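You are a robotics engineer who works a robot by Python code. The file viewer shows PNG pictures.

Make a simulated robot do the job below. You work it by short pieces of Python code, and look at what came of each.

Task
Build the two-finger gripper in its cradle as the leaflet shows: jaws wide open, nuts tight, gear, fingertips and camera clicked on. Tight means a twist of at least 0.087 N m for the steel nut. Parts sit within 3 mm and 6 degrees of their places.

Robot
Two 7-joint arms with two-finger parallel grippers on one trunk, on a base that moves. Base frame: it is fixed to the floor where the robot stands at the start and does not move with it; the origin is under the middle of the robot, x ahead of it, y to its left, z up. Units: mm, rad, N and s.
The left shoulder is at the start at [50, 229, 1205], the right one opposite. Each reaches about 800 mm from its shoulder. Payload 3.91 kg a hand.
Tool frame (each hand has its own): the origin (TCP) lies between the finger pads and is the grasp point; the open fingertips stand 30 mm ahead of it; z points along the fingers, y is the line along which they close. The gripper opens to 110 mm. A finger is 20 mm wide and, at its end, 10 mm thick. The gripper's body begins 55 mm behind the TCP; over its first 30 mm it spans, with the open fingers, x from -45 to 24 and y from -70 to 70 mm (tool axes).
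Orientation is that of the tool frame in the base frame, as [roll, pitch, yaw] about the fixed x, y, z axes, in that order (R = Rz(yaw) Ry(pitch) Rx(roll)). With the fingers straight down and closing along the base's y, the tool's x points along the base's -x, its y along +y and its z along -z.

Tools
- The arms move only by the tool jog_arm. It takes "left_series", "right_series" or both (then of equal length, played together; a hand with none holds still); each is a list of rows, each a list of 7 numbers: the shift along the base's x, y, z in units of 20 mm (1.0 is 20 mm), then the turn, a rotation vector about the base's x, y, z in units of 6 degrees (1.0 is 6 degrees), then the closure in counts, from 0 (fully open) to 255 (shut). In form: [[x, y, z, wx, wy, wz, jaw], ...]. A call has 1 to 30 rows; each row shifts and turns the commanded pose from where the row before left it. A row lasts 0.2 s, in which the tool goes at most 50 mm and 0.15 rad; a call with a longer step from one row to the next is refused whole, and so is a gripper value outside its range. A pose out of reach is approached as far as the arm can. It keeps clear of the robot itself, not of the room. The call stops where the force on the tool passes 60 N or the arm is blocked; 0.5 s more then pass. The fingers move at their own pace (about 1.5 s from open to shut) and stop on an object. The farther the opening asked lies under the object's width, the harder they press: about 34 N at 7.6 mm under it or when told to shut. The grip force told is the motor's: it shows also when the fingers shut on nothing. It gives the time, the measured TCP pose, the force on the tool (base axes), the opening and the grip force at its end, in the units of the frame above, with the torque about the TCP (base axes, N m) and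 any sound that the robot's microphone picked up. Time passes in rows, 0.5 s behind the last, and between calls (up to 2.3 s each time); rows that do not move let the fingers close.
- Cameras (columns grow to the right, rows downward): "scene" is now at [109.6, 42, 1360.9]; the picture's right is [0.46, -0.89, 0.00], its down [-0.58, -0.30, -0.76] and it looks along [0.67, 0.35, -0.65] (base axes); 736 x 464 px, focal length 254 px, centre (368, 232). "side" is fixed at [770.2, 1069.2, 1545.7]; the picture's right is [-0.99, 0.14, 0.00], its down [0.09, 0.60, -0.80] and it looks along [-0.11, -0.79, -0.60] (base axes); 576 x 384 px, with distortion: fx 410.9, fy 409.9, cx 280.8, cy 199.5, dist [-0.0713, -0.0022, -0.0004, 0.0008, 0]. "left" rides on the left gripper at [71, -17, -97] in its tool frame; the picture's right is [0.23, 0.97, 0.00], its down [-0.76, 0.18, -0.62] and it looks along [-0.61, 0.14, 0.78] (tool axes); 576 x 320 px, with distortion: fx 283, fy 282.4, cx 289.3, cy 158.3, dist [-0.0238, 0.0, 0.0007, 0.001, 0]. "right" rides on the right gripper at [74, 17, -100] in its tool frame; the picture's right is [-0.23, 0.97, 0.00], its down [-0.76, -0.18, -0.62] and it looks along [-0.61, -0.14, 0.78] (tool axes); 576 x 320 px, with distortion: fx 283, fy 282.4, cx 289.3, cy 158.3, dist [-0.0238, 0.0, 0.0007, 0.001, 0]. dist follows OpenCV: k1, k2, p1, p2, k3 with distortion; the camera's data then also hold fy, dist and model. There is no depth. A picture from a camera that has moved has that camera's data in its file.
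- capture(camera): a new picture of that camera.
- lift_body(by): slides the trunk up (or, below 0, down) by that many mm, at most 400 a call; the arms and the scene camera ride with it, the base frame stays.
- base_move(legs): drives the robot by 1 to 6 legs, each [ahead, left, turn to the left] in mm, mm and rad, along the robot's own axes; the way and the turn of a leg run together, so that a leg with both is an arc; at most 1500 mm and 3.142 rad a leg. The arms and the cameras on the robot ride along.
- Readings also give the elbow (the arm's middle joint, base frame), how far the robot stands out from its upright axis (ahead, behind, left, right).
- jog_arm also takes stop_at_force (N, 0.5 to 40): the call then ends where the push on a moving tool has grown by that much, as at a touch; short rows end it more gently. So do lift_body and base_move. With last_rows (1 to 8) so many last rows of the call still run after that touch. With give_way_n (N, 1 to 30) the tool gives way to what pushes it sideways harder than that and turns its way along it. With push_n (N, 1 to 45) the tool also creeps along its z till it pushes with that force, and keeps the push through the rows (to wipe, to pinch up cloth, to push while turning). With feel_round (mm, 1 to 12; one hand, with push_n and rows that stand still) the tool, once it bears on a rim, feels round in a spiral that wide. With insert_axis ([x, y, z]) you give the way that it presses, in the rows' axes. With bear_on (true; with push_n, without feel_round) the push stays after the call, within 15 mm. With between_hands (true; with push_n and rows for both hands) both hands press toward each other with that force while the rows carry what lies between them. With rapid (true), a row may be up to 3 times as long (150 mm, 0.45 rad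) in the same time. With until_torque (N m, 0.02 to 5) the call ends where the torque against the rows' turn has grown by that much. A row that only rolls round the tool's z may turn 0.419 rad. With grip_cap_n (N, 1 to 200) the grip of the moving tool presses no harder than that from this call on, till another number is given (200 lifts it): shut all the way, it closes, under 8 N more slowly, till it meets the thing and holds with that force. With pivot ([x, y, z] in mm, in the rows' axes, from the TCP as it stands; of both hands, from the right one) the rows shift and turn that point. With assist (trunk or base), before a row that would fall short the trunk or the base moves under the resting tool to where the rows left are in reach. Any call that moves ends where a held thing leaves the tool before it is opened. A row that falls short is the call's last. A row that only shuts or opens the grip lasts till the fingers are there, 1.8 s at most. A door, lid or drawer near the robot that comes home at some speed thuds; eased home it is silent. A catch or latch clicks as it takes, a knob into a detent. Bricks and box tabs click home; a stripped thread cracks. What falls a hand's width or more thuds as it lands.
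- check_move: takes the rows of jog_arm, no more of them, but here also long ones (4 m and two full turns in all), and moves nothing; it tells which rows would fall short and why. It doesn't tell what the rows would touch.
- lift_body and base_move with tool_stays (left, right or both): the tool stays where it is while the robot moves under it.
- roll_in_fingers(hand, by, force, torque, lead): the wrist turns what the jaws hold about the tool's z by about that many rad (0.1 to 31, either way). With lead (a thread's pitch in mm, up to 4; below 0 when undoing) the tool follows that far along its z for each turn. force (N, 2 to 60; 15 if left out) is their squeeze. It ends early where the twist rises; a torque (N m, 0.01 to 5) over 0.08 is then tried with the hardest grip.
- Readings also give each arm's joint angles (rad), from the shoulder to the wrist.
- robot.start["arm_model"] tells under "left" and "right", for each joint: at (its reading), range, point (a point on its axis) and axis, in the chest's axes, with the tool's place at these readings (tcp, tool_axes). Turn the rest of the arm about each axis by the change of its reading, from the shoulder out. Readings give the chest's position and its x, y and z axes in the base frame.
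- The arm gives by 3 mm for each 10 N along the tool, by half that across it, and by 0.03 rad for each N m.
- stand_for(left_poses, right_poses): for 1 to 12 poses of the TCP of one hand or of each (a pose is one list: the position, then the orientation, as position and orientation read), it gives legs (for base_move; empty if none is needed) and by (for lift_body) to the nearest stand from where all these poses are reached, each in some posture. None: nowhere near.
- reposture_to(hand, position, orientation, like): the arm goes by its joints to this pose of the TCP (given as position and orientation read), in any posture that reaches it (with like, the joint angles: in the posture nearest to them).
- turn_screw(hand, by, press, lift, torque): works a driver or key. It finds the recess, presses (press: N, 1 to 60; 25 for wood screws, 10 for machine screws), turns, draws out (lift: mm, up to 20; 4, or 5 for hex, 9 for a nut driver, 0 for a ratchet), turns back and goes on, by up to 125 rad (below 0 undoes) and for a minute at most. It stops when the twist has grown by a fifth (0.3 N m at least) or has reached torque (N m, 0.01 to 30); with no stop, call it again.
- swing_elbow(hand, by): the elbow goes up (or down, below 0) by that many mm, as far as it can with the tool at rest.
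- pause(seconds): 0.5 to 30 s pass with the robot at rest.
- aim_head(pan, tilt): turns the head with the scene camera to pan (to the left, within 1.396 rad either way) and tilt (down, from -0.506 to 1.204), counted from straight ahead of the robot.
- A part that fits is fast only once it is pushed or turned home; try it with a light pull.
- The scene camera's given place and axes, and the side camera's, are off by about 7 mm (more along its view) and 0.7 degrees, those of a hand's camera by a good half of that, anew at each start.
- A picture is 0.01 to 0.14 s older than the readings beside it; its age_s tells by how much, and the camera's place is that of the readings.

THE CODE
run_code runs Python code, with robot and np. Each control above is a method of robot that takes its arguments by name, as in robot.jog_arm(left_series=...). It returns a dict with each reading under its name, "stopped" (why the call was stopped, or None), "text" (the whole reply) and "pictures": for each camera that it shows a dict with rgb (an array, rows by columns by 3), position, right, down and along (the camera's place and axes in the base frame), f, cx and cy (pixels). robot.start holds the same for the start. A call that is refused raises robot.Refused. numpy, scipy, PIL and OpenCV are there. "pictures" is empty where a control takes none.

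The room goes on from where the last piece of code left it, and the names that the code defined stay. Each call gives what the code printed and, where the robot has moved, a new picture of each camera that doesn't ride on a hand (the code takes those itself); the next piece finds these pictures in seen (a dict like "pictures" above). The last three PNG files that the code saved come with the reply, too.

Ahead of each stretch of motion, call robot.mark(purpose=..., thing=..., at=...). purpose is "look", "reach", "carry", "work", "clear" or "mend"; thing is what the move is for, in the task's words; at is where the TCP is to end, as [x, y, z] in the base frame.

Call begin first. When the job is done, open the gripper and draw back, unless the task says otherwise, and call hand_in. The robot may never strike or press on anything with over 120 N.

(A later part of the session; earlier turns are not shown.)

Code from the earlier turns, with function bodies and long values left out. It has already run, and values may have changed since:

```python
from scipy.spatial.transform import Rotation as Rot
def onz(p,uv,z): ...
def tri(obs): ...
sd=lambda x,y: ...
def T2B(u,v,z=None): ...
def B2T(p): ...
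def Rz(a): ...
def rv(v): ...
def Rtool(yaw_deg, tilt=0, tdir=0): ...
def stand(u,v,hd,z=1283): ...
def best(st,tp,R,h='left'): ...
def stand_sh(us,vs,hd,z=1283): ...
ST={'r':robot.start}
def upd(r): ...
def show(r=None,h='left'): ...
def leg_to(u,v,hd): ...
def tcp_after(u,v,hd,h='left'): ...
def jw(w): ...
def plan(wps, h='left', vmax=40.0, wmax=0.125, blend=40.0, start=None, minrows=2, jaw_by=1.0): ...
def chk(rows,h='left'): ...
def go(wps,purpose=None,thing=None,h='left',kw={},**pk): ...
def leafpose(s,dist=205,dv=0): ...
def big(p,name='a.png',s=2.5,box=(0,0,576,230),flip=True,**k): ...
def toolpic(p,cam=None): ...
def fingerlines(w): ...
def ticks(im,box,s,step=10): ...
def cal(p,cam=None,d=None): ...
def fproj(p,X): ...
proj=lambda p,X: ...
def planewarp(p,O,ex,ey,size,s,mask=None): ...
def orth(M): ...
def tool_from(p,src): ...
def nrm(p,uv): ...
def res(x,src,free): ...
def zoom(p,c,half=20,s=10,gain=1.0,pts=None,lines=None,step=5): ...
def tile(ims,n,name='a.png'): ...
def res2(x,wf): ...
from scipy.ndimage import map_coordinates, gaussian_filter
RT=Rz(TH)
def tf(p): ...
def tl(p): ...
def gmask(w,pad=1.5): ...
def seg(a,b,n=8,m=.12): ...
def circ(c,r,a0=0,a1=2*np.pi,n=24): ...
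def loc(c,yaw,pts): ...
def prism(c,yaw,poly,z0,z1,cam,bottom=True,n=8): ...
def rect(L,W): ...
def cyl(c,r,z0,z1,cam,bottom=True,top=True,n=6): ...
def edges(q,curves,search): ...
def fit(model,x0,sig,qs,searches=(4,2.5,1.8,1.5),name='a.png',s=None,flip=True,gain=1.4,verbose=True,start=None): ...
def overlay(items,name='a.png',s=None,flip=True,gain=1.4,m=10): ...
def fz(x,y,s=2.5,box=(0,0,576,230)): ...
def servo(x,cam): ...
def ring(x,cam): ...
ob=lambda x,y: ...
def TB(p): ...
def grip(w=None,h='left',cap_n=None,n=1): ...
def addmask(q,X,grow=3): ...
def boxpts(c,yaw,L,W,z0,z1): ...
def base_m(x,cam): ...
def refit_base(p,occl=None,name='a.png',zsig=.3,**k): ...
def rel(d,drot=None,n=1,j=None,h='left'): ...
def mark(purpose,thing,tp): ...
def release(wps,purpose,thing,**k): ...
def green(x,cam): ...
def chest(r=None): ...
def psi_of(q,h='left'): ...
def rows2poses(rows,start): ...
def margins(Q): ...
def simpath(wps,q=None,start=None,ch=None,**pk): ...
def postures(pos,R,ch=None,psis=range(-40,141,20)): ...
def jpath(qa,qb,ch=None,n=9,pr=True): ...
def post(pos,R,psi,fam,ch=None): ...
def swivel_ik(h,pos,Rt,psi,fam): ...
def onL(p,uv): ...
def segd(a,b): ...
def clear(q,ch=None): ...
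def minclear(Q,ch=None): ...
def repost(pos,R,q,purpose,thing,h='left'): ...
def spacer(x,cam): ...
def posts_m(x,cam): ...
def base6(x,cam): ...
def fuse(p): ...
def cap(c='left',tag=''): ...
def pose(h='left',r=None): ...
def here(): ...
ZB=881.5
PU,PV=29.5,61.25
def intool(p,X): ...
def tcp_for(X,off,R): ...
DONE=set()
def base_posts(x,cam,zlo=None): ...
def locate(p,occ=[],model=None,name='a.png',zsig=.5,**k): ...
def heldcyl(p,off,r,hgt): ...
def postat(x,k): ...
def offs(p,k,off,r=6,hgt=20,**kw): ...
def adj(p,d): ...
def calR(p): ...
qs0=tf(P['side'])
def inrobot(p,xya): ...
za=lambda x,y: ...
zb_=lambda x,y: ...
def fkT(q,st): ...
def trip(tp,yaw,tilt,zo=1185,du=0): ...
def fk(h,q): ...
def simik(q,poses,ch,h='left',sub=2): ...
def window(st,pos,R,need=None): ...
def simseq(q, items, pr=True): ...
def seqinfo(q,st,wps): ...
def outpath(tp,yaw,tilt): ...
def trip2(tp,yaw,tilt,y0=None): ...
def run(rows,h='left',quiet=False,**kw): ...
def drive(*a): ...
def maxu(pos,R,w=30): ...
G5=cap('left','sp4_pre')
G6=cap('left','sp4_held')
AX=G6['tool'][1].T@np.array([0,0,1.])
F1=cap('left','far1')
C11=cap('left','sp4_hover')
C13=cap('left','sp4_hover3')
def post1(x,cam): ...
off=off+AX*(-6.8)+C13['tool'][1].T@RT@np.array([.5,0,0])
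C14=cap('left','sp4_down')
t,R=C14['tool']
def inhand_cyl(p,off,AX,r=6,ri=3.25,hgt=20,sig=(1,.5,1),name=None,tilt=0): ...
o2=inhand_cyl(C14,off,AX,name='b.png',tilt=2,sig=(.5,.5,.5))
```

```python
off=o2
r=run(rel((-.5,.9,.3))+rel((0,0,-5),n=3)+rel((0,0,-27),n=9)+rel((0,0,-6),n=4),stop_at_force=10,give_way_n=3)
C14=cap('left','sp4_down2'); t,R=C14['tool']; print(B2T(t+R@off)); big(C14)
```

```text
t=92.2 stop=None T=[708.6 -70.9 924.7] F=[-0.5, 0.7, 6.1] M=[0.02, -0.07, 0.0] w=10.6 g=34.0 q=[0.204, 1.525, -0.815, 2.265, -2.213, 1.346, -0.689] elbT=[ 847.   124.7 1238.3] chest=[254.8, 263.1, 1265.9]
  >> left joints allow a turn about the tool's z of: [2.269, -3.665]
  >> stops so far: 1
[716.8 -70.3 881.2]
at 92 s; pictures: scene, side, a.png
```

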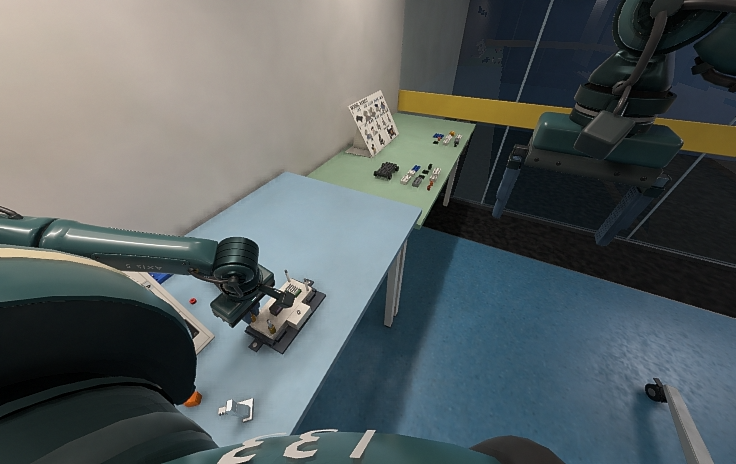

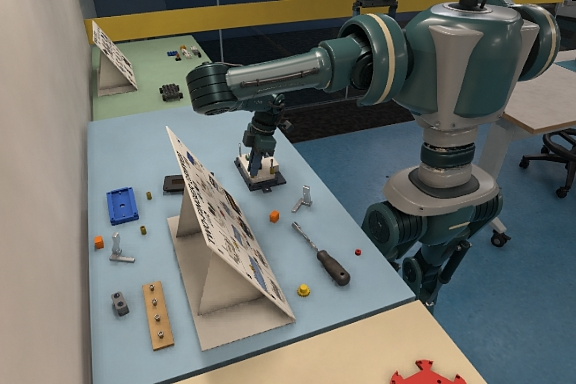

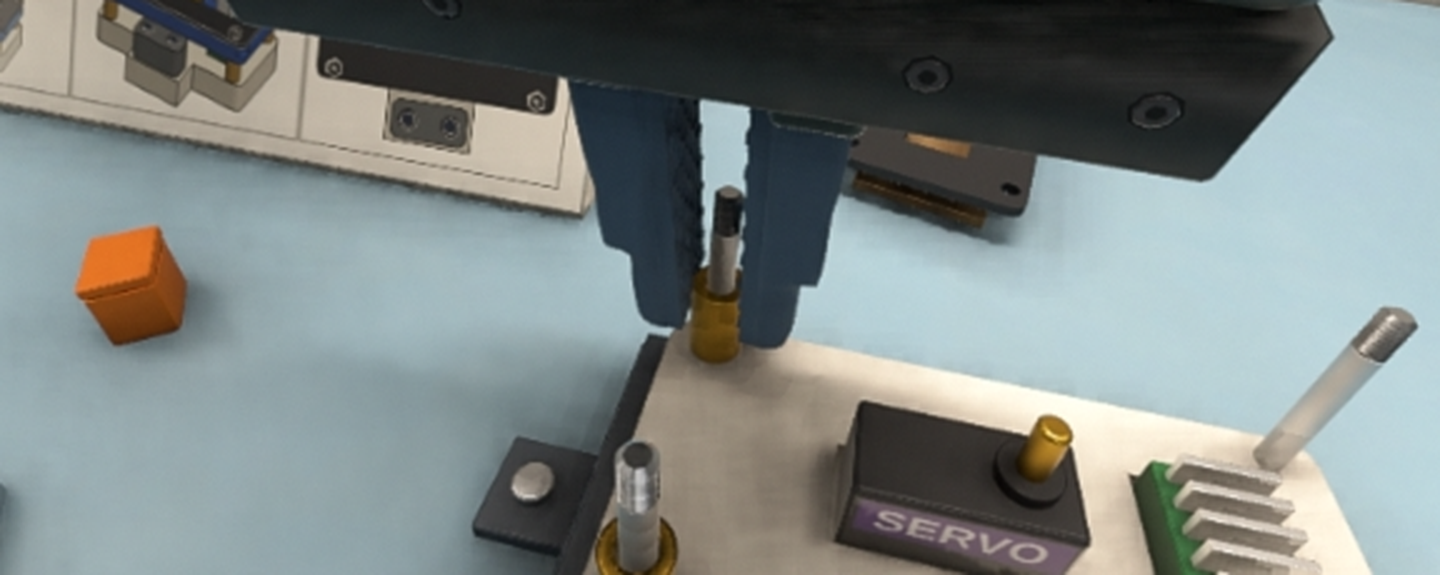

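```python
DONE.add('BL'); BC=np.array([686.2,-131.9]); BY=0.
POST={k:loc(BC,BY,[i*PU,j*PV,0])[:2] for k,(i,j) in dict(FL=(-1,1),FR=(-1,-1),BL=(1,1),BR=(1,-1)).items()}
qf=tf(F1); a3=tri([(qf,fz(572,421)),(qs0,sd(253,481))]); a2=tri([(qf,fz(772,520)),(qs0,sd(276,343))]); print(a3,a2)
SP3=onz(qf,fz(572,421),860)[:2]; SP2=onz(qf,fz(772,520),860)[:2]; print(SP3,SP2)
qn=np.array(ST['r']['left_joint angles']); Cc=chest(); t=here()
for via in([(900,-110,1010),(1030,-70,1000)],[(880,-130,990),(1030,-90,985)]):
    w=[(T2B(t[0],t[1],975),Rtool(0,15,0)),(TB(via[0]),Rtool(50,5,0)),(TB(via[1]),Rtool(85)),(T2B(*SP3,965),Rtool(90))]
    q1_,i=seqinfo(qn,Cc,w); q2_,i2=seqinfo(q1_,Cc,[(T2B(*SP3,889),Rtool(90))]); print(i,'|',i2)
    for k,yaw in(('BR',135),('FR',45)):
      for v2 in([(900,-110,1010)],[(850,-80,990)],[(900,-170,1000)]):
        wb=[w[3],w[2]]+[(TB(v),Rtool((yaw+90)/2)) for v in v2]+[(T2B(*POST[k],1000),Rtool(yaw)),(T2B(*POST[k],980),Rtool(yaw))]
        q3_,i3=seqinfo(q2_,Cc,wb); q4_,i4=seqinfo(q3_,Cc,[(T2B(*POST[k],922),Rtool(yaw))]); print('   ',k,v2,i3,'|',i4)
```

```text
(array([1038.8,   28.5,  861.1]), [0.4, 0.4]) (array([1008. , -116.8,  860.1]), [0.5, 0.5])
[1040.    28.8] [1008.6 -117. ]
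m(0.2, 4) e0 psi36 fore78 up117 oth-2 dq0.16 [0.4, 1.9, -1.4] | m(0.76, 2) e0 psi32 fore32 up138 oth66 dq0.10 [0.4, 1.7, -1.4]
    BR [(900, -110, 1010)] m(0.42, 6) e0 psi99 fore40 up78 oth18 dq0.25 [0.4, 1.3, -0.6] | m(0.48, 6) e0 psi98 fore74 up73 oth133 dq0.06 [0.4, 1.2, -0.6]
    BR [(850, -80, 990)] m(0.39, 6) e0 psi102 fore40 up75 oth-6 dq0.26 [0.4, 1.2, -0.5] | m(0.45, 6) e0 psi101 fore72 up71 oth133 dq0.06 [0.3, 1.2, -0.5]
    BR [(900, -170, 1000)] m(0.47, 6) e0 psi96 fore40 up82 oth25 dq0.24 [0.5, 1.3, -0.7] | m(0.52, 6) e0 psi95 fore77 up76 oth133 dq0.06 [0.5, 1.2, -0.7]
    FR [(900, -110, 1010)] m(0.35, 6) e0 psi104 fore40 up79 oth5 dq0.16 [0.5, 1.2, -0.7] | m(0.41, 6) e0 psi102 fore78 up75 oth200 dq0.06 [0.5, 1.1, -0.7]
    FR [(850, -80, 990)] m(0.34, 6) e0 psi105 fore40 up78 oth-4 dq0.17 [0.5, 1.2, -0.6] | m(0.4, 6) e0 psi103 fore77 up75 oth200 dq0.06 [0.4, 1.1, -0.7]
    FR [(900, -170, 1000)] m(0.38, 6) e0 psi102 fore40 up81 oth24 dq0.16 [0.6, 1.2, -0.7] | m(0.44, 6) e0 psi100 fore80 up77 oth200 dq0.06 [0.5, 1.1, -0.8]
m(0.2, 4) e0 psi34 fore71 up116 oth18 dq0.17 [0.3, 1.9, -1.3] | m(0.76, 2) e0 psi31 fore32 up138 oth66 dq0.10 [0.3, 1.7, -1.4]
    BR [(900, -110, 1010)] m(0.41, 6) e0 psi100 fore40 up77 oth28 dq0.24 [0.4, 1.3, -0.5] | m(0.47, 6) e0 psi99 fore73 up72 oth133 dq0.06 [0.4, 1.2, -0.6]
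    BR [(850, -80, 990)] m(0.37, 6) e0 psi103 fore40 up74 oth-3 dq0.24 [0.4, 1.2, -0.4] | m(0.43, 6) e0 psi102 fore71 up70 oth133 dq0.06 [0.3, 1.2, -0.5]
    BR [(900, -170, 1000)] m(0.46, 6) e0 psi97 fore40 up81 oth40 dq0.26 [0.5, 1.3, -0.7] | m(0.52, 6) e0 psi95 fore77 up76 oth133 dq0.06 [0.4, 1.2, -0.7]
    FR [(900, -110, 1010)] m(0.34, 6) e0 psi105 fore40 up78 oth17 dq0.18 [0.5, 1.1, -0.6] | m(0.39, 6) e0 psi104 fore77 up75 oth200 dq0.06 [0.4, 1.1, -0.7]
    FR [(850, -80, 990)] m(0.32, 6) e0 psi107 fore40 up77 oth4 dq0.20 [0.5, 1.1, -0.6] | m(0.37, 6) e0 psi105 fore76 up74 oth200 dq0.06 [0.4, 1.1, -0.6]
    FR [(900, -170, 1000)] m(0.37, 6) e0 psi103 fore40 up80 oth38 dq0.18 [0.6, 1.2, -0.7] | m(0.43, 6) e0 psi101 fore79 up77 oth200 dq0.06 [0.5, 1.1, -0.8]
at 92 s; pictures: none, as the robot has not moved
```

```python
mark('clear','spacer',(t[0],t[1],975)); grip(20)
w=[(T2B(t[0],t[1],980),Rtool(0,15,0),jw(22)),(T2B(885,-150,995),Rtool(50,5,0),jw(26)),(T2B(1035,-100,985),Rtool(85),jw(26)),(T2B(SP3[0],SP3[1]-10,950),Rtool(90),jw(26))]
print(seqinfo(ST['r']['left_joint angles'],chest(),w)[1])
go(w,'reach','spacer',blend=30,vmax=38)
B3=cap('left','sp3_hover'); big(B3)
x3=fit(spacer,[*SP3,6,3.25,850,870],[3,3,.1,.1,.3,.3],[tf(B3),qf],name='b.png')
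```

```text
t=93.2 stop=None T=[708.5 -70.9 924.8] F=[-0.3, -0.4, 0.1] M=[-0.02, 0.01, -0.02] w=20.2 g=0.0 q=[0.206, 1.527, -0.815, 2.267, -2.21, 1.344, -0.689] elbT=[ 847.   124.7 1238.3] chest=[255.1, 263.0, 1265.8]
  >> left joints allow a turn about the tool's z of: [2.269, -3.665]
  >> stops so far: 1
   read-cmd [-1.19, -0.61, 0.16]
m(0.19, 4) e0 psi34 fore69 up116 oth33 dq0.20 [0.3, 1.8, -1.3]
t=97.4 stop=None T=[1041.5   19.5  948.1] F=[0.1, -0.9, -0.4] M=[-0.01, -0.02, 0.02] w=25.8 g=0.0 q=[0.229, 1.813, -1.239, 1.134, -0.749, 0.869, -0.935] elbT=[ 841.4  152.2 1318.4] chest=[255.1, 263.0, 1265.8]
  >> left joints allow a turn about the tool's z of: [2.094, -4.712]
  >> stops so far: 1
   read-cmd [0.33, 0.07, -1.74]
   err [1.52, 0.67, -1.9] [-0.2, 0.11, -0.19]
fit [1039.16, 26.24, 4.64, 3.25, 849.89, 870.19] 
  sd [0.16, 0.28, 0.14, 0.1, 0.4, 0.53] med px 0.36
at 97 s; pictures: scene, side, a.png, b.png
```

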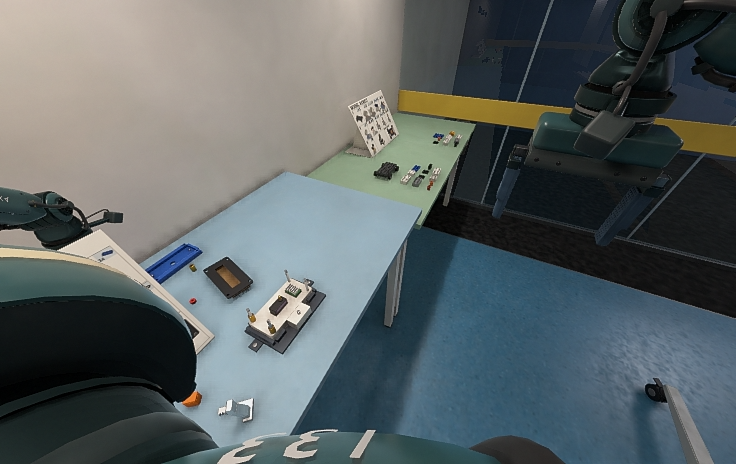

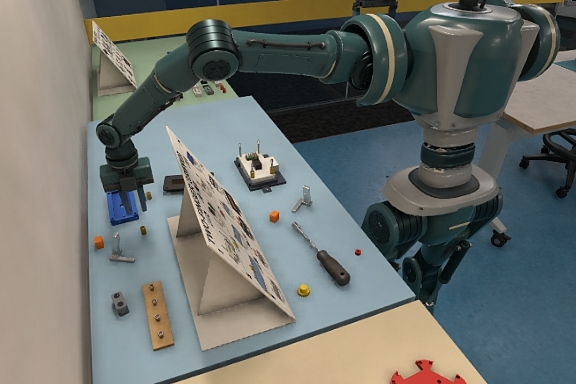

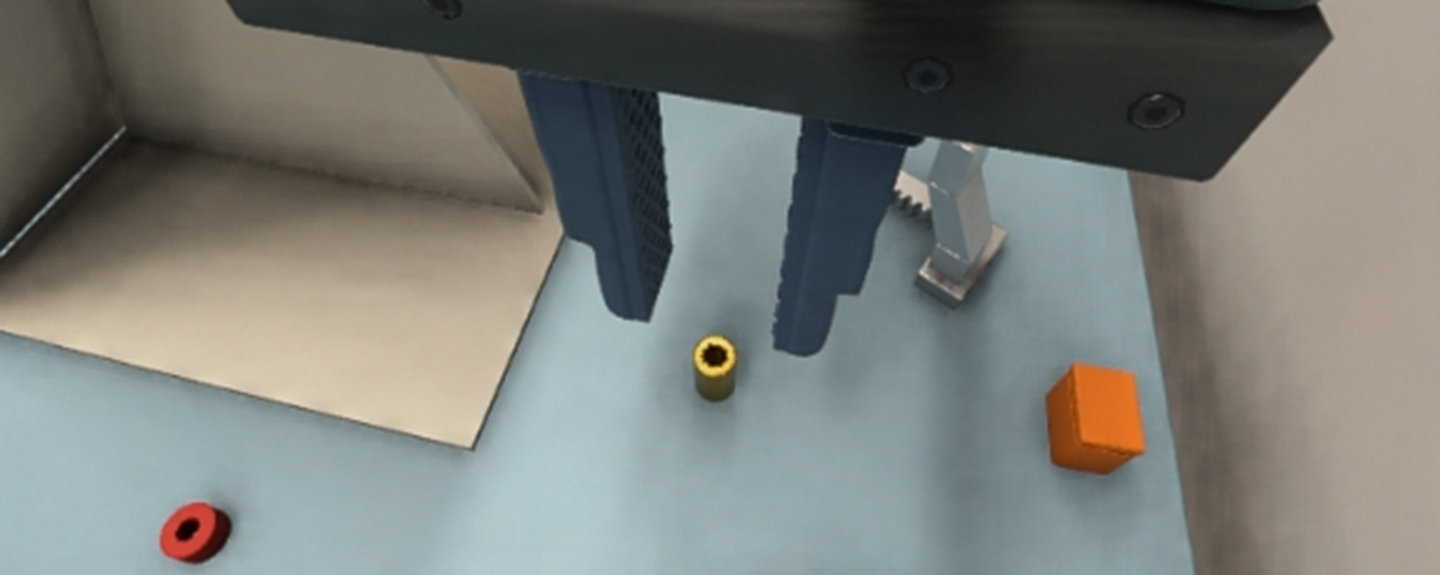

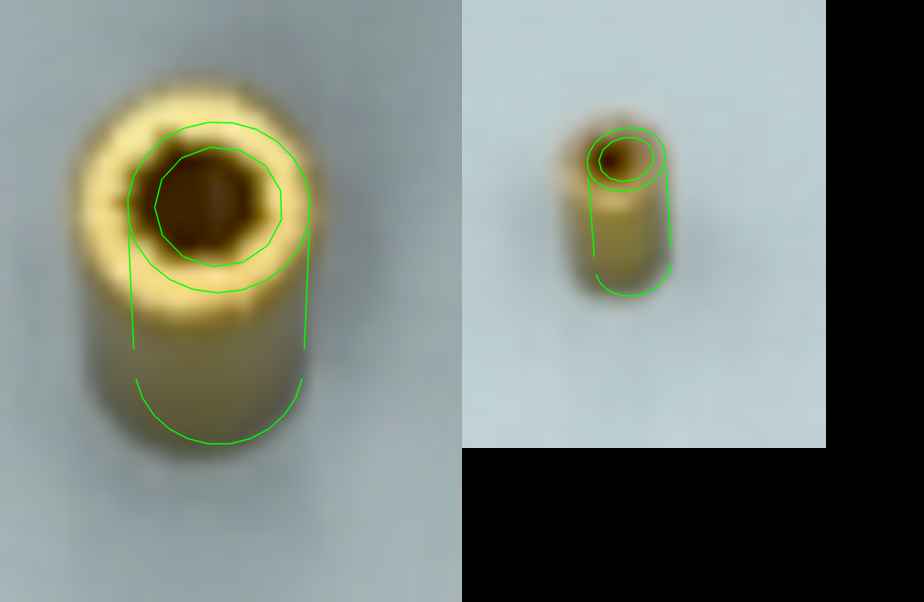

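```python
def score(q,curves):
    if 'sm' not in q: q['sm']=gaussian_filter(q['rgb'].astype('f4')**.8*3,(.5,.5,0))
    if q.get('cam')=='left' and 'mask' not in q: q['mask']=gmask(q['read']['left_gripper_width'])
    uv=proj(q,np.vstack(curves)); tg=np.vstack([np.gradient(proj(q,c),axis=0) for c in curves]); tg/=np.linalg.norm(tg,axis=1)[:,None]+1e-9; nn=np.c_[-tg[:,1],tg[:,0]]
    f=lambda P_:np.stack([map_coordinates(q['sm'][...,c],[P_[:,1],P_[:,0]],order=1,mode='nearest') for c in range(3)],-1)
    g=np.sqrt(np.linalg.norm(f(uv+nn*.8)-f(uv-nn*.8),axis=1))
    if 'mask' in q: g=np.where(map_coordinates(q['mask'],[uv[:,1],uv[:,0]],order=0,cval=0)>0,g,3.)
    return g.mean()
def coarse(model,x0,q,idx=(0,1),rng=(4,4),step=(.8,.8)):
    import itertools
    best=(-1,None)
    for d in itertools.product(*[np.arange(-r,r+1e-6,s) for r,s in zip(rng,step)]):
        x=np.array(x0,float); x[list(idx)]+=d; sc_=score(q,model(x,q['position']))
        if sc_>best[0]: best=(sc_,x)
    return best[1]
def find_cyl(p,uv,r=6,ri=3.25,z0=850,hgt=20,name='b.png',rng=4):
    q=tf(p); x=coarse(spacer,[*uv,r,ri,z0,z0+hgt],q,rng=(rng,rng))
    return fit(spacer,x,[2,2,0,0,0,0],[q],searches=(1.8,1.5),name=name)[:2]
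SP3=find_cyl(B3,SP3); print(find_cyl(F1,SP3,name='a.png'))
RED2=find_cyl(B3,onz(tf(B3),fz(190,530),858)[:2],r=6.9,ri=2.7,hgt=8,name=None)
```

```text
fit [1037.89, 26.31, 6.0, 3.25, 850.0, 870.0] 
  sd [0.14, 0.15, 0.0, 0.0, 0.0, 0.0] med px 0.21
fit [1039.23, 27.92, 6.0, 3.25, 850.0, 870.0] 
  sd [0.47, 0.39, 0.0, 0.0, 0.0, 0.0] med px 0.35
[1039.2   27.9]
fit [911.94, -47.72, 6.9, 2.7, 850.0, 858.0] 
  sd [0.13, 0.09, 0.0, 0.0, 0.0, 0.0] med px 0.11
at 97 s; pictures: b.png, a.png
```

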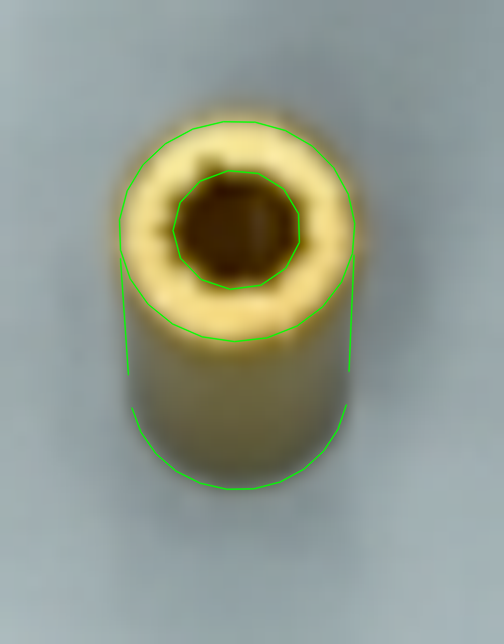

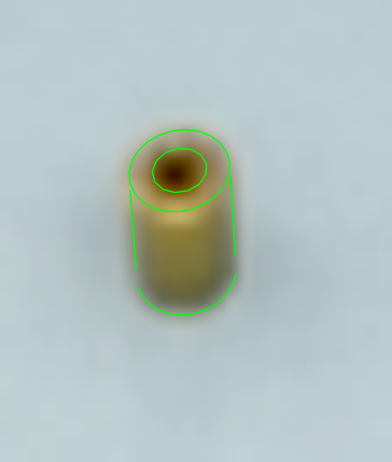

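```python
def pick_cyl(uv,R,z,thing,r=6,ri=3.25,hgt=20,z0=850,wopen=None,tag='',cap_n=None):
    go([(T2B(*uv,z+15),R,wopen and jw(wopen)),(T2B(*uv,z),R)],'reach',thing,vmax=20,blend=8)
    p=cap('left',tag+'_pre'); x=find_cyl(p,uv,r,ri,z0,hgt,name=None,rng=2.4); o=intool(p,(*x,z0)); print('pre-grip in tool',o)
    if abs(o[1])>.9: run(rel(RT.T@R[:,1]*o[1],j=jw(2*r+8)),quiet=True)
    grip(cap_n=cap_n); p=cap('left',tag+'_held'); x=find_cyl(p,x,r,ri,z0,hgt,name='b.png',rng=1.6); o=intool(p,(*x,z0)); print('held in tool',o)
    return o,p['tool'][1].T@np.array([0,0,1.])
off,AX=pick_cyl(SP3,Rtool(90),887.5,'spacer',tag='sp3')
R=Rtool(135); t=here()
w=[(T2B(t[0],t[1],950),Rtool(90)),(T2B(1035,-100,990),Rtool(95)),(T2B(890,-170,1000),Rtool(112)),(tcp_for((*POST['BR'],965),off,R),R),(tcp_for((*POST['BR'],938),off,R),R)]
print(seqinfo(ST['r']['left_joint angles'],chest(),w)[1])
go(w,'carry','spacer',blend=25,vmax=38)
C15=cap('left','sp3_over'); big(C15,'c.png'); o2=inhand_cyl(C15,off,AX,name='b.png',sig=(1,.5,1)); d=offs(C15,'BR',o2)
```

```text
t=99.0 stop=None T=[1037.4   24.9  888.1] F=[-0.2, 0.3, 0.2] M=[0.01, 0.0, -0.03] w=25.8 g=0.0 q=[0.206, 1.676, -1.281, 1.051, -0.742, 0.782, -0.953] elbT=[ 849.5  143.  1278.7] chest=[255.1, 263.0, 1265.8]
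  >> left joints allow a turn about the tool's z of: [2.094, -4.014]
  >> stops so far: 1
   read-cmd [-0.51, -1.69, -1.17]
   err [-0.45, -1.39, 0.6] [0.18, -0.29, 0.21]
fit [1037.48, 26.4, 6.0, 3.25, 850.0, 870.0] 
  sd [0.13, 0.13, 0.0, 0.0, 0.0, 0.0] med px 0.31
pre-grip in tool [-0.7 -0.2 37.7]
t=99.8 stop=None T=[1037.6   25.   888.2] F=[0.8, -0.5, 0.0] M=[0.03, -0.01, 0.0] w=11.1 g=34.3 q=[0.206, 1.676, -1.281, 1.051, -0.742, 0.782, -0.953] elbT=[ 849.5  143.  1278.7] chest=[255.1, 263.0, 1265.8]
  >> left joints allow a turn about the tool's z of: [2.094, -4.014]
  >> stops so far: 1
   read-cmd [-0.39, -1.62, -1.07]
fit [1037.29, 26.33, 6.0, 3.25, 850.0, 870.0] 
  sd [0.41, 0.15, 0.0, 0.0, 0.0, 0.0] med px 0.14
held in tool [-0.6  0.  37.8]
m(0.42, 6) e0 psi100 fore39 up76 oth45 dq0.23 [0.4, 1.2, -0.5]
t=103.7 stop=None T=[ 717.1 -193.   975.8] F=[0.0, -0.3, 0.3] M=[-0.03, 0.02, 0.0] w=11.1 g=33.9 q=[0.475, 1.283, -0.604, 1.857, -1.843, 1.538, 1.223] elbT=[ 827.7   85.1 1181.1] chest=[254.9, 262.6, 1262.3]
  >> left joints allow a turn about the tool's z of: [4.189, -1.745]
  >> stops so far: 1
   read-cmd [0.15, -0.34, -1.47]
   err [1.0, 0.59, 0.04] [0.11, 0.34, -0.5]
in-hand shift [-0.14, -0.17, 0.24] [0. 0.]
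fit [685.75, -131.69, 881.4, -0.17] 
  sd [0.2, 0.25, 0.44, 0.13] med px 0.11
part bottom [ 716.1 -192.7  938.7] over base 57.35 corr [-1.04, -0.3]
at 104 s; pictures: scene, side, c.png, b.png, a.png
```

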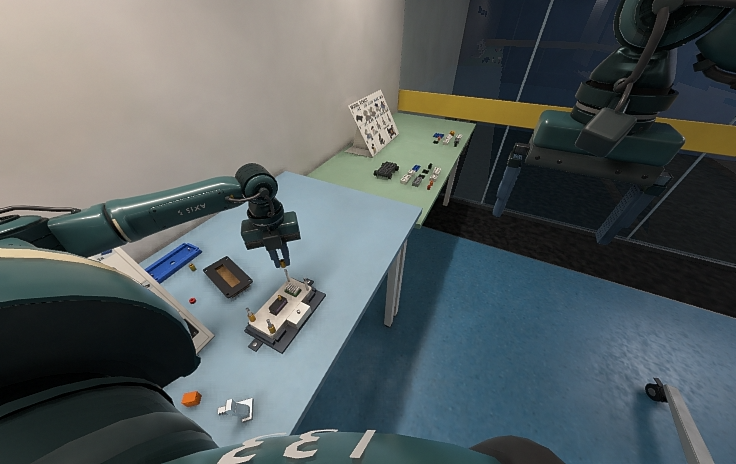

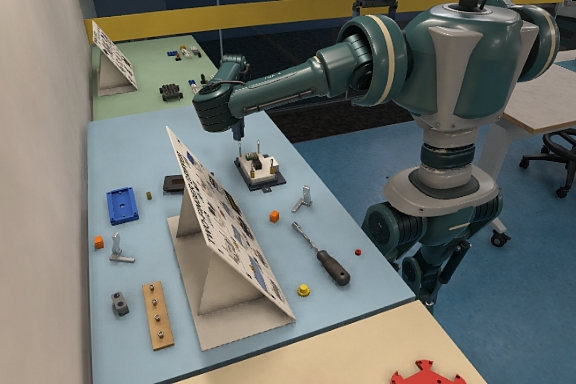

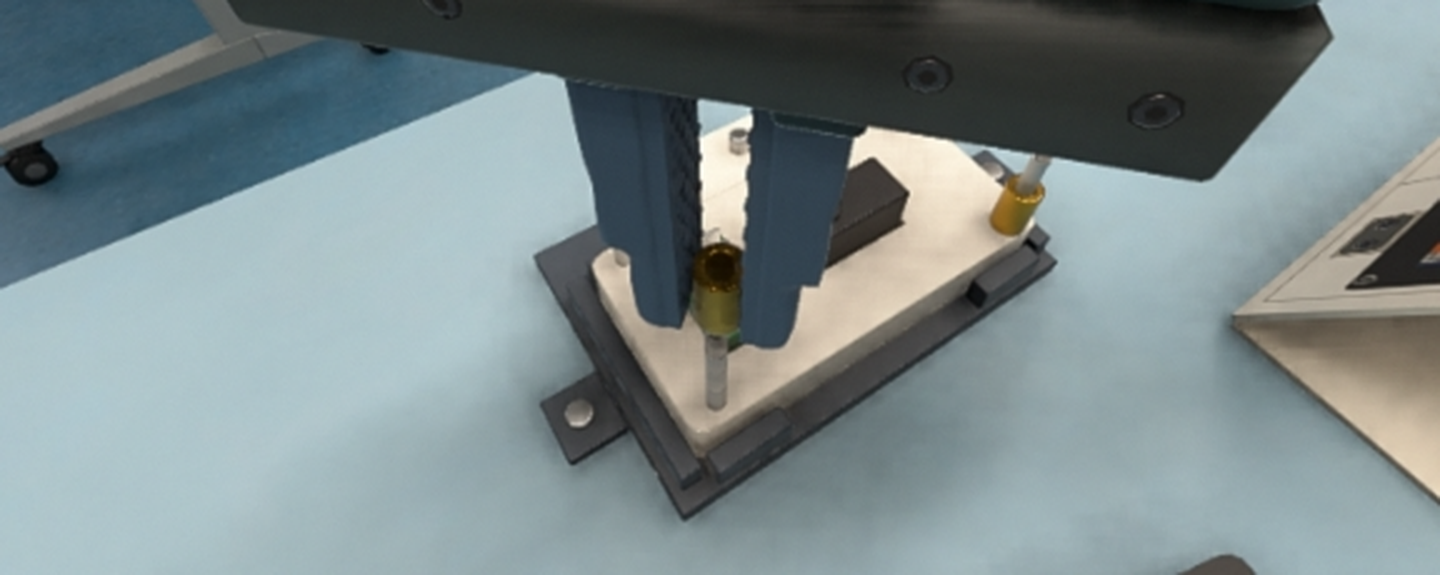

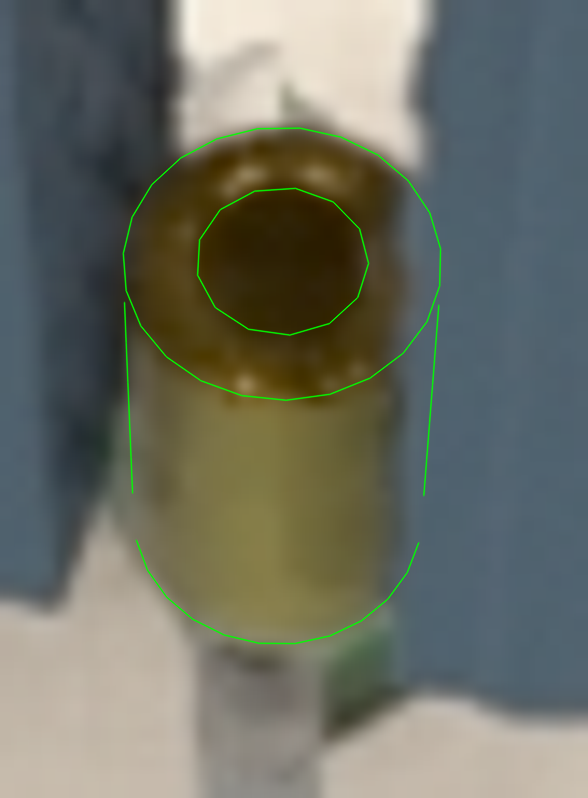

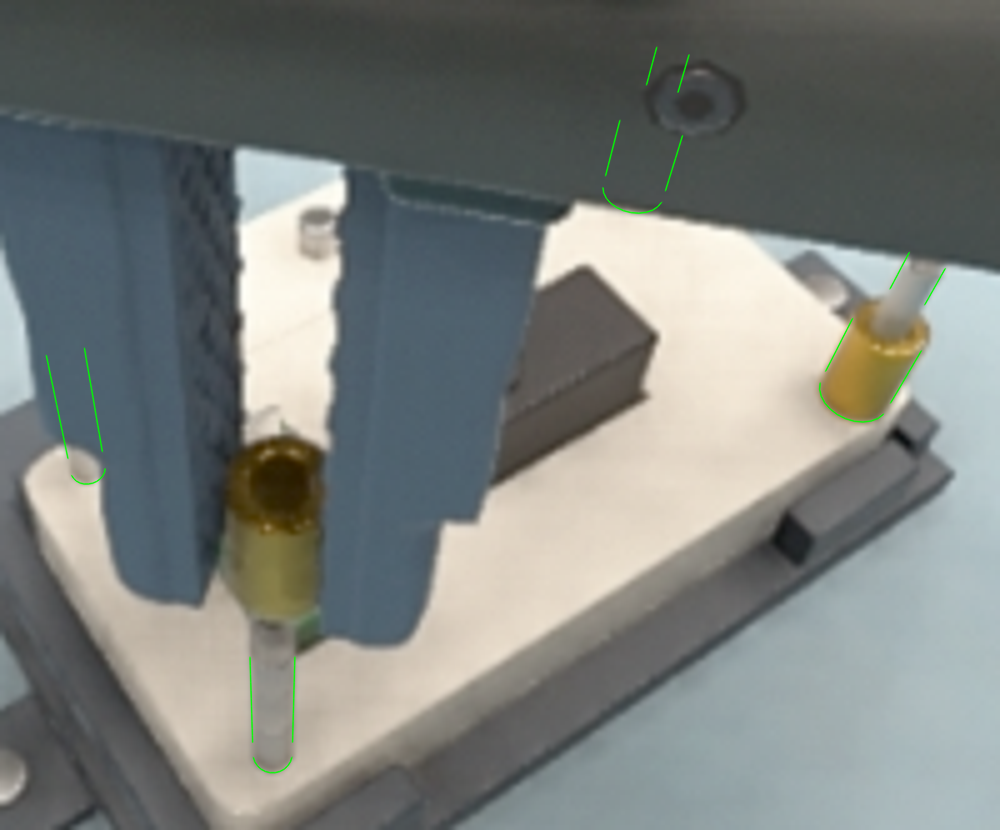

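```python
def partz(p,off): t,R=p['tool']; return B2T(t+R@off)
def slide_on(k,d,h0,off,thing='spacer'):
    t=here(); mark('carry',thing,(t[0]+d[0],t[1]+d[1],t[2]-h0))
    r=run(rel((d[0],d[1],-(h0-50)),n=2)+rel((0,0,-11),n=5),stop_at_force=6)
    p=cap('left',k+'_on'); d=offs(p,k,off); h=partz(p,off)[2]-ZB
    if r['stopped'] and h>43: return p,False
    r=run(rel((d[0]*.8,d[1]*.8,-1))+rel((0,0,-6),n=3)+rel((0,0,-(h-11)),n=9)+rel((0,0,-6),n=4),stop_at_force=10,give_way_n=3)
    p=cap('left',k+'_down'); print('bottom',partz(p,off)); return p,partz(p,off)[2]<ZB+1.2
off=o2
p,ok=slide_on('BR',d,57.35,off); print(ok); big(p,'b.png')
```

```text
t=105.4 stop=None T=[ 715.9 -195.   956.8] F=[0.2, 1.1, -0.7] M=[0.01, 0.0, -0.02] w=11.1 g=34.3 q=[0.452, 1.26, -0.623, 1.836, -1.878, 1.501, 1.225] elbT=[ 827.7   82.4 1174. ] chest=[254.9, 262.5, 1262.3]
  >> left joints allow a turn about the tool's z of: [4.189, -2.094]
  >> stops so far: 1
   read-cmd [0.01, -2.02, -2.12]
fit [685.8, -131.56, 881.39, -0.19] 
  sd [0.2, 0.25, 0.41, 0.14] med px 0.11
part bottom [ 715.3 -193.6  919.8] over base 38.42 corr [-0.16, 0.7]
t=109.1 stop=None T=[ 714.9 -193.2  920.2] F=[-0.3, 0.5, 4.6] M=[0.03, 0.0, -0.05] w=11.1 g=33.5 q=[0.407, 1.215, -0.66, 1.784, -1.939, 1.426, 1.211] elbT=[ 822.    83.2 1158.1] chest=[254.5, 262.8, 1262.4]
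  >> left joints allow a turn about the tool's z of: [4.189, -2.269]
  >> stops so far: 1
bottom [ 714.2 -192.7  882. ]
True
at 109 s; pictures: scene, side, a.png, b.png
```

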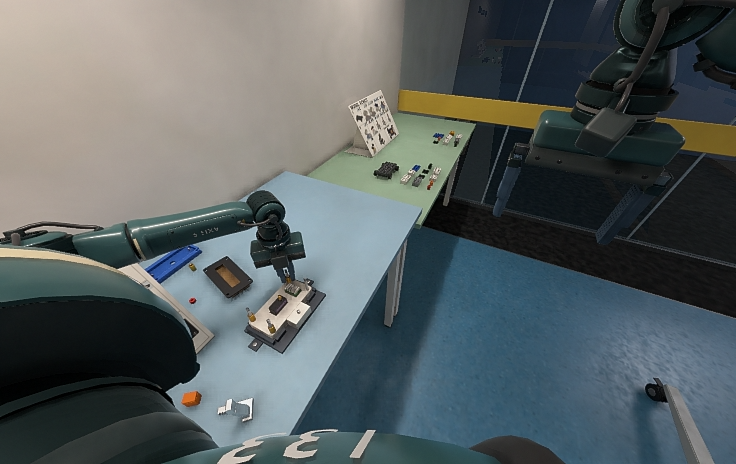

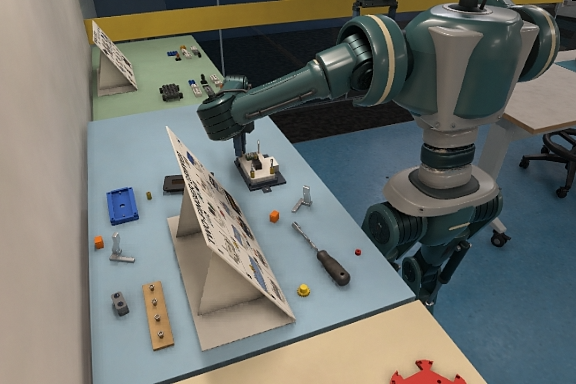

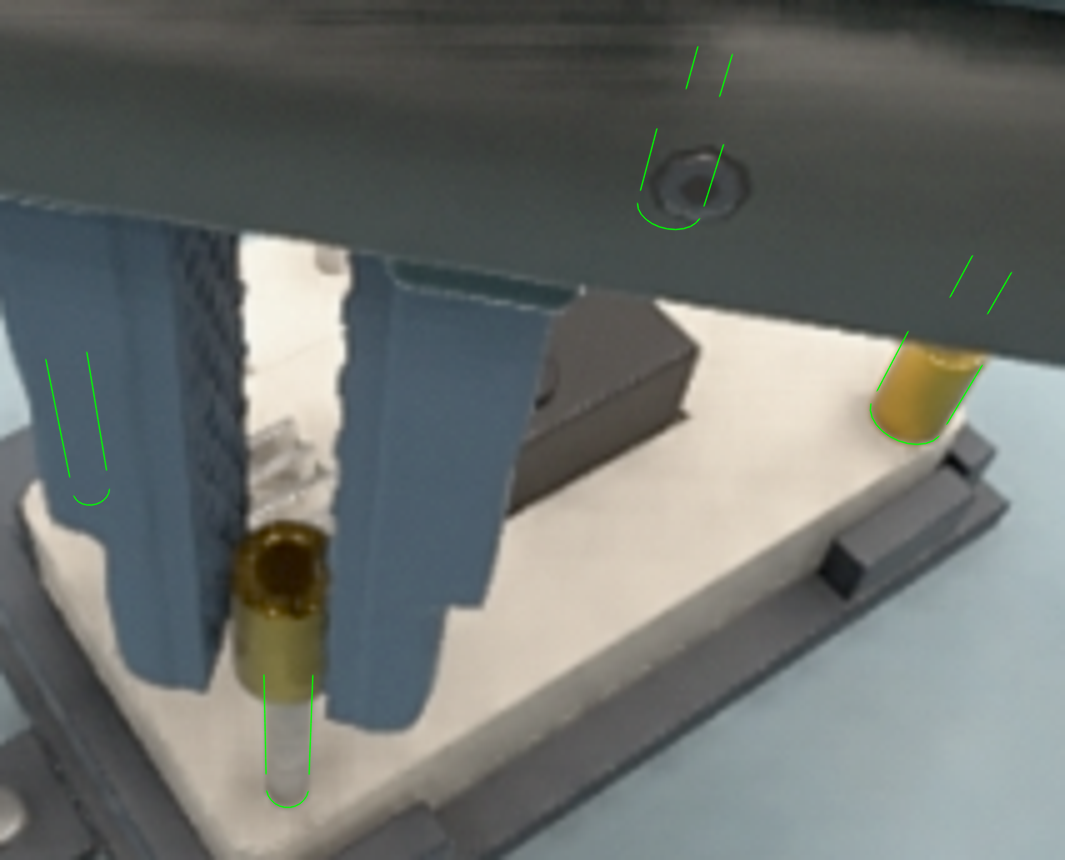

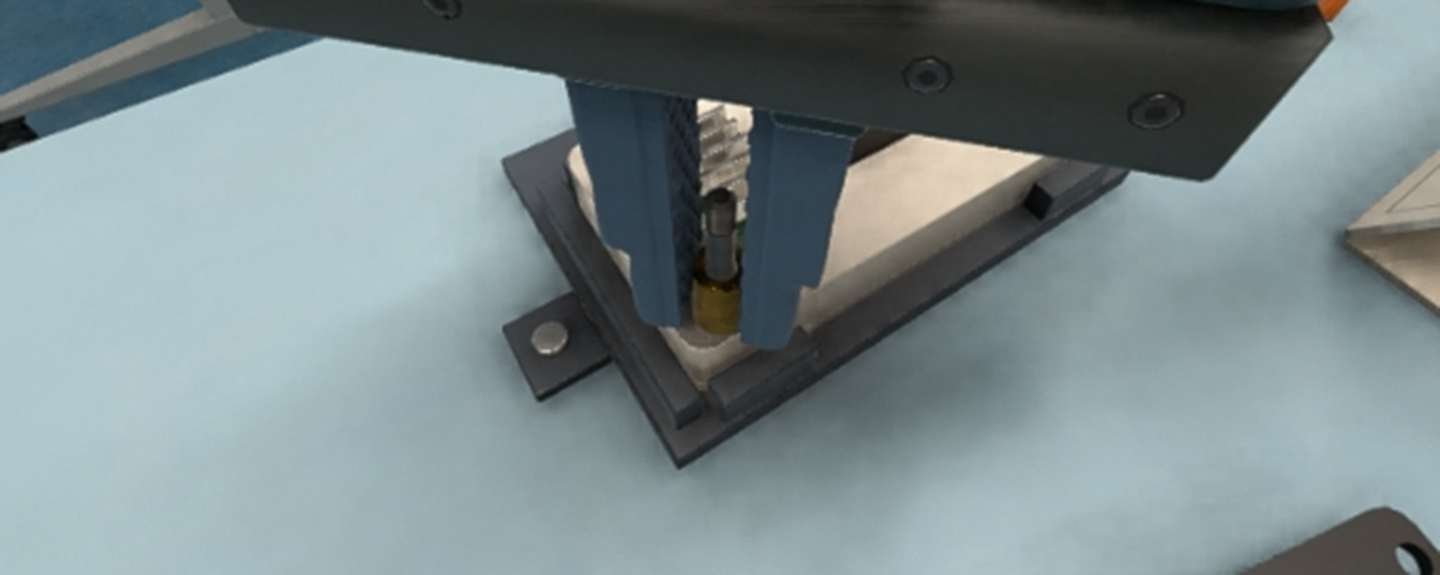

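```python
DONE.add('BR'); t=here(); SP2=find_cyl(F1,SP2,name=None)+np.array([-1.0,-1.2])
qn=np.array(ST['r']['left_joint angles']); Cc=chest()
for via in([(900,-170,985)],[(860,-90,985)],[(860,-60,990),(990,-90,985)]):
    w=[(T2B(t[0],t[1],975),Rtool(135))]+[(TB(v),Rtool(80-20*i)) for i,v in enumerate(via)]+[(T2B(*SP2,945),Rtool(45))]
    q1_,i=seqinfo(qn,Cc,w); q2_,i2=seqinfo(q1_,Cc,[(T2B(*SP2,888),Rtool(45))]); print(i,'|',i2)
```

```text
fit [1008.12, -116.99, 6.0, 3.25, 850.0, 870.0] 
  sd [0.35, 0.29, 0.0, 0.0, 0.0, 0.0] med px 0.21
m(0.51, 6) e0 psi77 fore33 up74 oth49 dq0.21 [0.3, 1.5, -0.6] | m(0.77, 6) e0 psi80 fore-14 up77 oth82 dq0.07 [0.3, 1.3, -0.6]
m(0.51, 6) e0 psi75 fore35 up74 oth12 dq0.23 [0.4, 1.5, -0.8] | m(0.78, 6) e0 psi76 fore-10 up80 oth82 dq0.07 [0.4, 1.3, -0.8]
m(0.51, 6) e0 psi74 fore35 up74 oth-5 dq0.22 [0.5, 1.5, -0.8] | m(0.79, 6) e0 psi75 fore-9 up81 oth82 dq0.07 [0.4, 1.4, -0.8]
at 109 s; pictures: none, as the robot has not moved
```

```python
def scan(st,pos,R,back=None,psis=range(0,81,10),minm=.05):
    for fam,ps,q,m in postures(pos,R,st,psis):
        if m<minm or (fam==1 and q[2]>0): continue
        c=clear(q,st); s=f"fam{fam} psi{ps} {q.round(1).tolist()} m{m:.2f} fore{c['fore']:.0f}"
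        if back: s+=' | '+seqinfo(q,st,back)[1]
        print('  ',s)
R=Rtool(45)
back=[(T2B(*SP2,960),R),(T2B(880,-170,1000),R),(T2B(*POST['FR'],1000),R),(T2B(*POST['FR'],920),R)]
scan(Cc,T2B(*SP2,888),R,back)
for vE in(120,60):
    E_=stand(309,vE,-90,1262); print(vE); scan(E_,T2B(*SP2,888),R,back)
```

```text
fam1 psi40 [1.5, 1.4, -2.3, 0.9, -0.9, 1.0, -1.5] m0.22 fore20 | m(0.22, 3) e0 psi66 fore26 up118 oth44 dq0.17 [1.7, 1.2, -2.3]
   fam1 psi50 [1.2, 1.4, -2.0, 0.9, -1.1, 1.0, -1.4] m0.59 fore12 | m(0.56, 4) e0 psi75 fore20 up109 oth44 dq0.14 [1.4, 1.2, -1.9]
   fam1 psi60 [1.0, 1.4, -1.6, 0.9, -1.2, 1.1, -1.4] m0.82 fore5 | m(0.56, 4) e0 psi83 fore14 up100 oth44 dq0.14 [1.1, 1.2, -1.5]
   fam1 psi70 [0.7, 1.4, -1.2, 0.9, -1.3, 1.1, -1.4] m0.82 fore-2 | m(0.51, 6) e0 psi91 fore8 up85 oth44 dq0.14 [0.8, 1.2, -1.1]
   fam1 psi80 [0.4, 1.4, -0.8, 0.9, -1.5, 1.2, -1.4] m0.82 fore-9 | m(0.41, 6) e0 psi99 fore2 up76 oth44 dq0.14 [0.5, 1.1, -0.8]
120
   fam0 psi0 [-1.1, 2.0, -0.5, 1.1, -0.0, 0.7, -2.0] m0.09 fore69 | m(0.0, 2) e0 psi16 fore75 up187 oth44 dq0.39 [-0.9, 2.6, -0.1]
   fam0 psi10 [-1.0, 1.9, -0.4, 1.1, -0.3, 0.7, -1.8] m0.19 fore62 | m(0.0, 2) e0 psi16 fore69 up179 oth44 dq0.39 [-0.9, 2.6, -0.1]
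   fam0 psi20 [-0.8, 1.8, -0.4, 1.1, -0.5, 0.7, -1.7] m0.31 fore53 | m(0.0, 2) e0 psi16 fore61 up170 oth44 dq0.39 [-0.9, 2.6, -0.1]
   fam0 psi30 [-0.6, 1.7, -0.4, 1.1, -0.8, 0.8, -1.5] m0.54 fore41 | m(0.0, 2) e0 psi16 fore53 up158 oth44 dq0.38 [-0.9, 2.6, -0.1]
   fam0 psi40 [-1.0, 1.4, 0.4, 1.1, -1.4, 1.0, -1.4] m0.14 fore10 | m(0.0, 1) e0 psi63 fore12 up93 oth44 dq0.21 [-1.1, 1.9, 0.5]
   fam1 psi50 [0.6, 1.6, -1.4, 1.1, -1.1, 0.9, -1.4] m0.95 fore26 | m(0.28, 4) e0 psi83 fore33 up87 oth44 dq0.15 [0.6, 1.4, -1.1]
   fam1 psi60 [-0.5, 1.7, -0.4, 1.1, -0.9, 0.8, -1.5] m0.63 fore38 | m(0.0, 2) e0 psi16 fore51 up154 oth44 dq0.38 [-0.9, 2.6, -0.1]
60
   fam0 psi0 [-0.8, 1.9, -0.7, 1.2, 0.1, 0.6, -2.1] m0.31 fore80 | m(0.0, 2) e0 psi27 fore84 up203 oth44 dq0.64 [-0.8, 2.3, -0.2]
   fam0 psi10 [-0.7, 1.9, -0.8, 1.2, -0.2, 0.6, -2.0] m0.47 fore74 | m(0.0, 2) e0 psi27 fore79 up195 oth44 dq0.64 [-0.8, 2.3, -0.2]
   fam0 psi20 [-0.5, 1.8, -0.8, 1.2, -0.4, 0.6, -1.8] m0.67 fore67 | m(0.0, 2) e0 psi27 fore74 up187 oth44 dq0.64 [-0.8, 2.3, -0.2]
   fam0 psi30 [-0.0, 1.8, -1.1, 1.2, -0.7, 0.7, -1.7] m0.80 fore56 | m(0.0, 2) e0 psi27 fore64 up174 oth44 dq0.59 [-0.8, 2.3, -0.2]
   fam0 psi40 [0.8, 1.7, -1.7, 1.2, -1.0, 0.8, -1.5] m0.83 fore40 | m(0.1, 4) e0 psi73 fore46 up113 oth44 dq0.17 [0.6, 1.6, -1.2]
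   fam0 psi50 [1.5, 1.8, -2.2, 1.2, -1.3, 0.9, -1.4] m0.36 fore22 | m(0.1, 4) e0 psi72 fore27 up114 oth44 dq0.17 [1.3, 1.6, -1.9]
   fam0 psi60 [1.8, 1.9, -2.4, 1.2, -1.5, 1.0, -1.4] m0.21 fore8 | m(0.1, 4) e0 psi72 fore14 up104 oth44 dq0.17 [1.5, 1.6, -2.2]
   fam0 psi70 [2.0, 1.9, -2.4, 1.2, -1.6, 1.1, -1.4] m0.16 fore-3 | m(0.1, 4) e0 psi72 fore4 up93 oth44 dq0.17 [1.7, 1.6, -2.4]
   fam0 psi80 [2.1, 2.0, -2.4, 1.2, -1.7, 1.2, -1.4] m0.14 fore-14 | m(0.04, 3) e0 psi72 fore-7 up85 oth44 dq0.17 [1.9, 1.6, -2.5]
at 109 s; pictures: none, as the robot has not moved
```

```python
qr,_=seqinfo(qn,Cc,[(T2B(t[0],t[1],975),Rtool(135))])
DK=np.array([1082.6,-104.3])
for vE in(115,95):
  E_=stand(309,vE,-90,1262); print(vE)
  for via in([(900,-190,985)],[(830,-120,1000),(990,-90,1000)],[(830,-120,1010),(1040,-80,1000)]):
    w=[(TB(v),Rtool(90-25*i)) for i,v in enumerate(via)]+[(T2B(*SP2,945),Rtool(45))]
    q1_,i=seqinfo(qr,E_,w); q2_,i2=seqinfo(q1_,E_,[(T2B(*SP2,888),Rtool(45))]); q3_,i3=seqinfo(q2_,E_,back); print(' ',i,'|',i2,'|',i3)
    w=[(T2B(*POST['FR'],985),R)]+[(TB(v),Rtool(70+10*i)) for i,v in enumerate(via)]+[(T2B(*DK,945),Rtool(90))]
    q4_,i=seqinfo(q3_,E_,w); q5_,i2=seqinfo(q4_,E_,[(T2B(*DK,883),Rtool(90))]); q6_,i3=seqinfo(q5_,E_,[(T2B(*DK,950),Rtool(90)),(T2B(900,-190,985),Rtool(90)),(T2B(*BC,985),Rtool(90)),(T2B(*BC,935),Rtool(90))]); print('      deck',i,'|',i2,'|',i3)
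```

```text
115
  m(0.5, 6) e0 psi47 fore66 up77 oth57 dq0.23 [0.4, 1.8, -1.1] | m(0.84, 2) e0 psi46 fore29 up126 oth82 dq0.07 [0.3, 1.6, -1.2] | m(0.26, 4) e0 psi89 fore38 up72 oth44 dq0.16 [0.2, 1.3, -0.6]
      deck m(0.29, 4) e0 psi57 fore63 up75 oth74 dq0.20 [0.3, 1.6, -0.9] | m(0.47, 4) e0 psi64 fore8 up75 oth121 dq0.12 [0.3, 1.4, -0.9] | m(0.16, 4) e0 psi59 fore20 up81 oth81 dq0.20 [-0.1, 1.8, -0.6]
  m(0.48, 4) e0 psi51 fore63 up77 oth7 dq0.25 [0.6, 1.7, -1.3] | m(0.85, 2) e0 psi47 fore28 up124 oth82 dq0.06 [0.5, 1.6, -1.3] | m(0.26, 4) e0 psi84 fore36 up83 oth44 dq0.15 [0.4, 1.4, -0.9]
      deck m(0.26, 4) e0 psi56 fore63 up87 oth17 dq0.23 [0.6, 1.6, -1.3] | m(0.47, 4) e0 psi52 fore16 up81 oth121 dq0.12 [0.6, 1.4, -1.3] | m(0.16, 4) e0 psi67 fore27 up87 oth81 dq0.20 [0.5, 1.7, -1.2]
  m(0.47, 4) e0 psi51 fore62 up77 oth8 dq0.23 [0.6, 1.7, -1.3] | m(0.85, 2) e0 psi47 fore28 up124 oth82 dq0.06 [0.5, 1.6, -1.4] | m(0.26, 4) e0 psi84 fore36 up84 oth44 dq0.15 [0.5, 1.4, -1.0]
      deck m(0.26, 4) e0 psi56 fore63 up88 oth11 dq0.21 [0.7, 1.6, -1.3] | m(0.47, 4) e0 psi51 fore17 up81 oth120 dq0.12 [0.6, 1.4, -1.3] | m(0.16, 4) e0 psi67 fore28 up88 oth81 dq0.20 [0.6, 1.7, -1.2]
95
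  m(0.5, 6) e0 psi44 fore70 up77 oth57 dq0.23 [0.4, 1.8, -1.2] | m(0.8, 2) e0 psi42 fore36 up135 oth82 dq0.07 [0.4, 1.7, -1.3] | m(0.2, 4) e0 psi83 fore44 up84 oth44 dq0.17 [0.1, 1.4, -0.6]
      deck m(0.22, 4) e0 psi47 fore72 up90 oth74 dq0.19 [0.3, 1.6, -1.1] | m(0.55, 4) e0 psi50 fore22 up84 oth120 dq0.10 [0.3, 1.4, -1.1] | m(0.11, 4) e0 psi54 fore34 up92 oth81 dq0.20 [-0.0, 1.8, -0.8]
  m(0.44, 4) e0 psi48 fore66 up77 oth7 dq0.25 [0.6, 1.8, -1.4] | m(0.8, 2) e0 psi44 fore34 up132 oth82 dq0.06 [0.6, 1.7, -1.5] | m(0.2, 4) e0 psi80 fore41 up93 oth44 dq0.16 [0.4, 1.5, -1.0]
      deck m(0.2, 4) e0 psi50 fore70 up98 oth17 dq0.23 [0.7, 1.6, -1.4] | m(0.55, 4) e0 psi43 fore28 up88 oth120 dq0.10 [0.6, 1.4, -1.5] | m(0.11, 4) e0 psi63 fore37 up96 oth81 dq0.20 [0.6, 1.7, -1.2]
  m(0.43, 2) e0 psi49 fore66 up78 oth8 dq0.24 [0.6, 1.8, -1.4] | m(0.81, 2) e0 psi44 fore33 up132 oth82 dq0.07 [0.6, 1.7, -1.5] | m(0.2, 4) e0 psi80 fore41 up94 oth44 dq0.16 [0.5, 1.5, -1.0]
      deck m(0.2, 4) e0 psi50 fore70 up99 oth11 dq0.21 [0.7, 1.6, -1.4] | m(0.55, 4) e0 psi42 fore28 up89 oth121 dq0.10 [0.6, 1.4, -1.5] | m(0.11, 4) e0 psi64 fore38 up96 oth81 dq0.20 [0.6, 1.7, -1.3]
at 109 s; pictures: none, as the robot has not moved
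```

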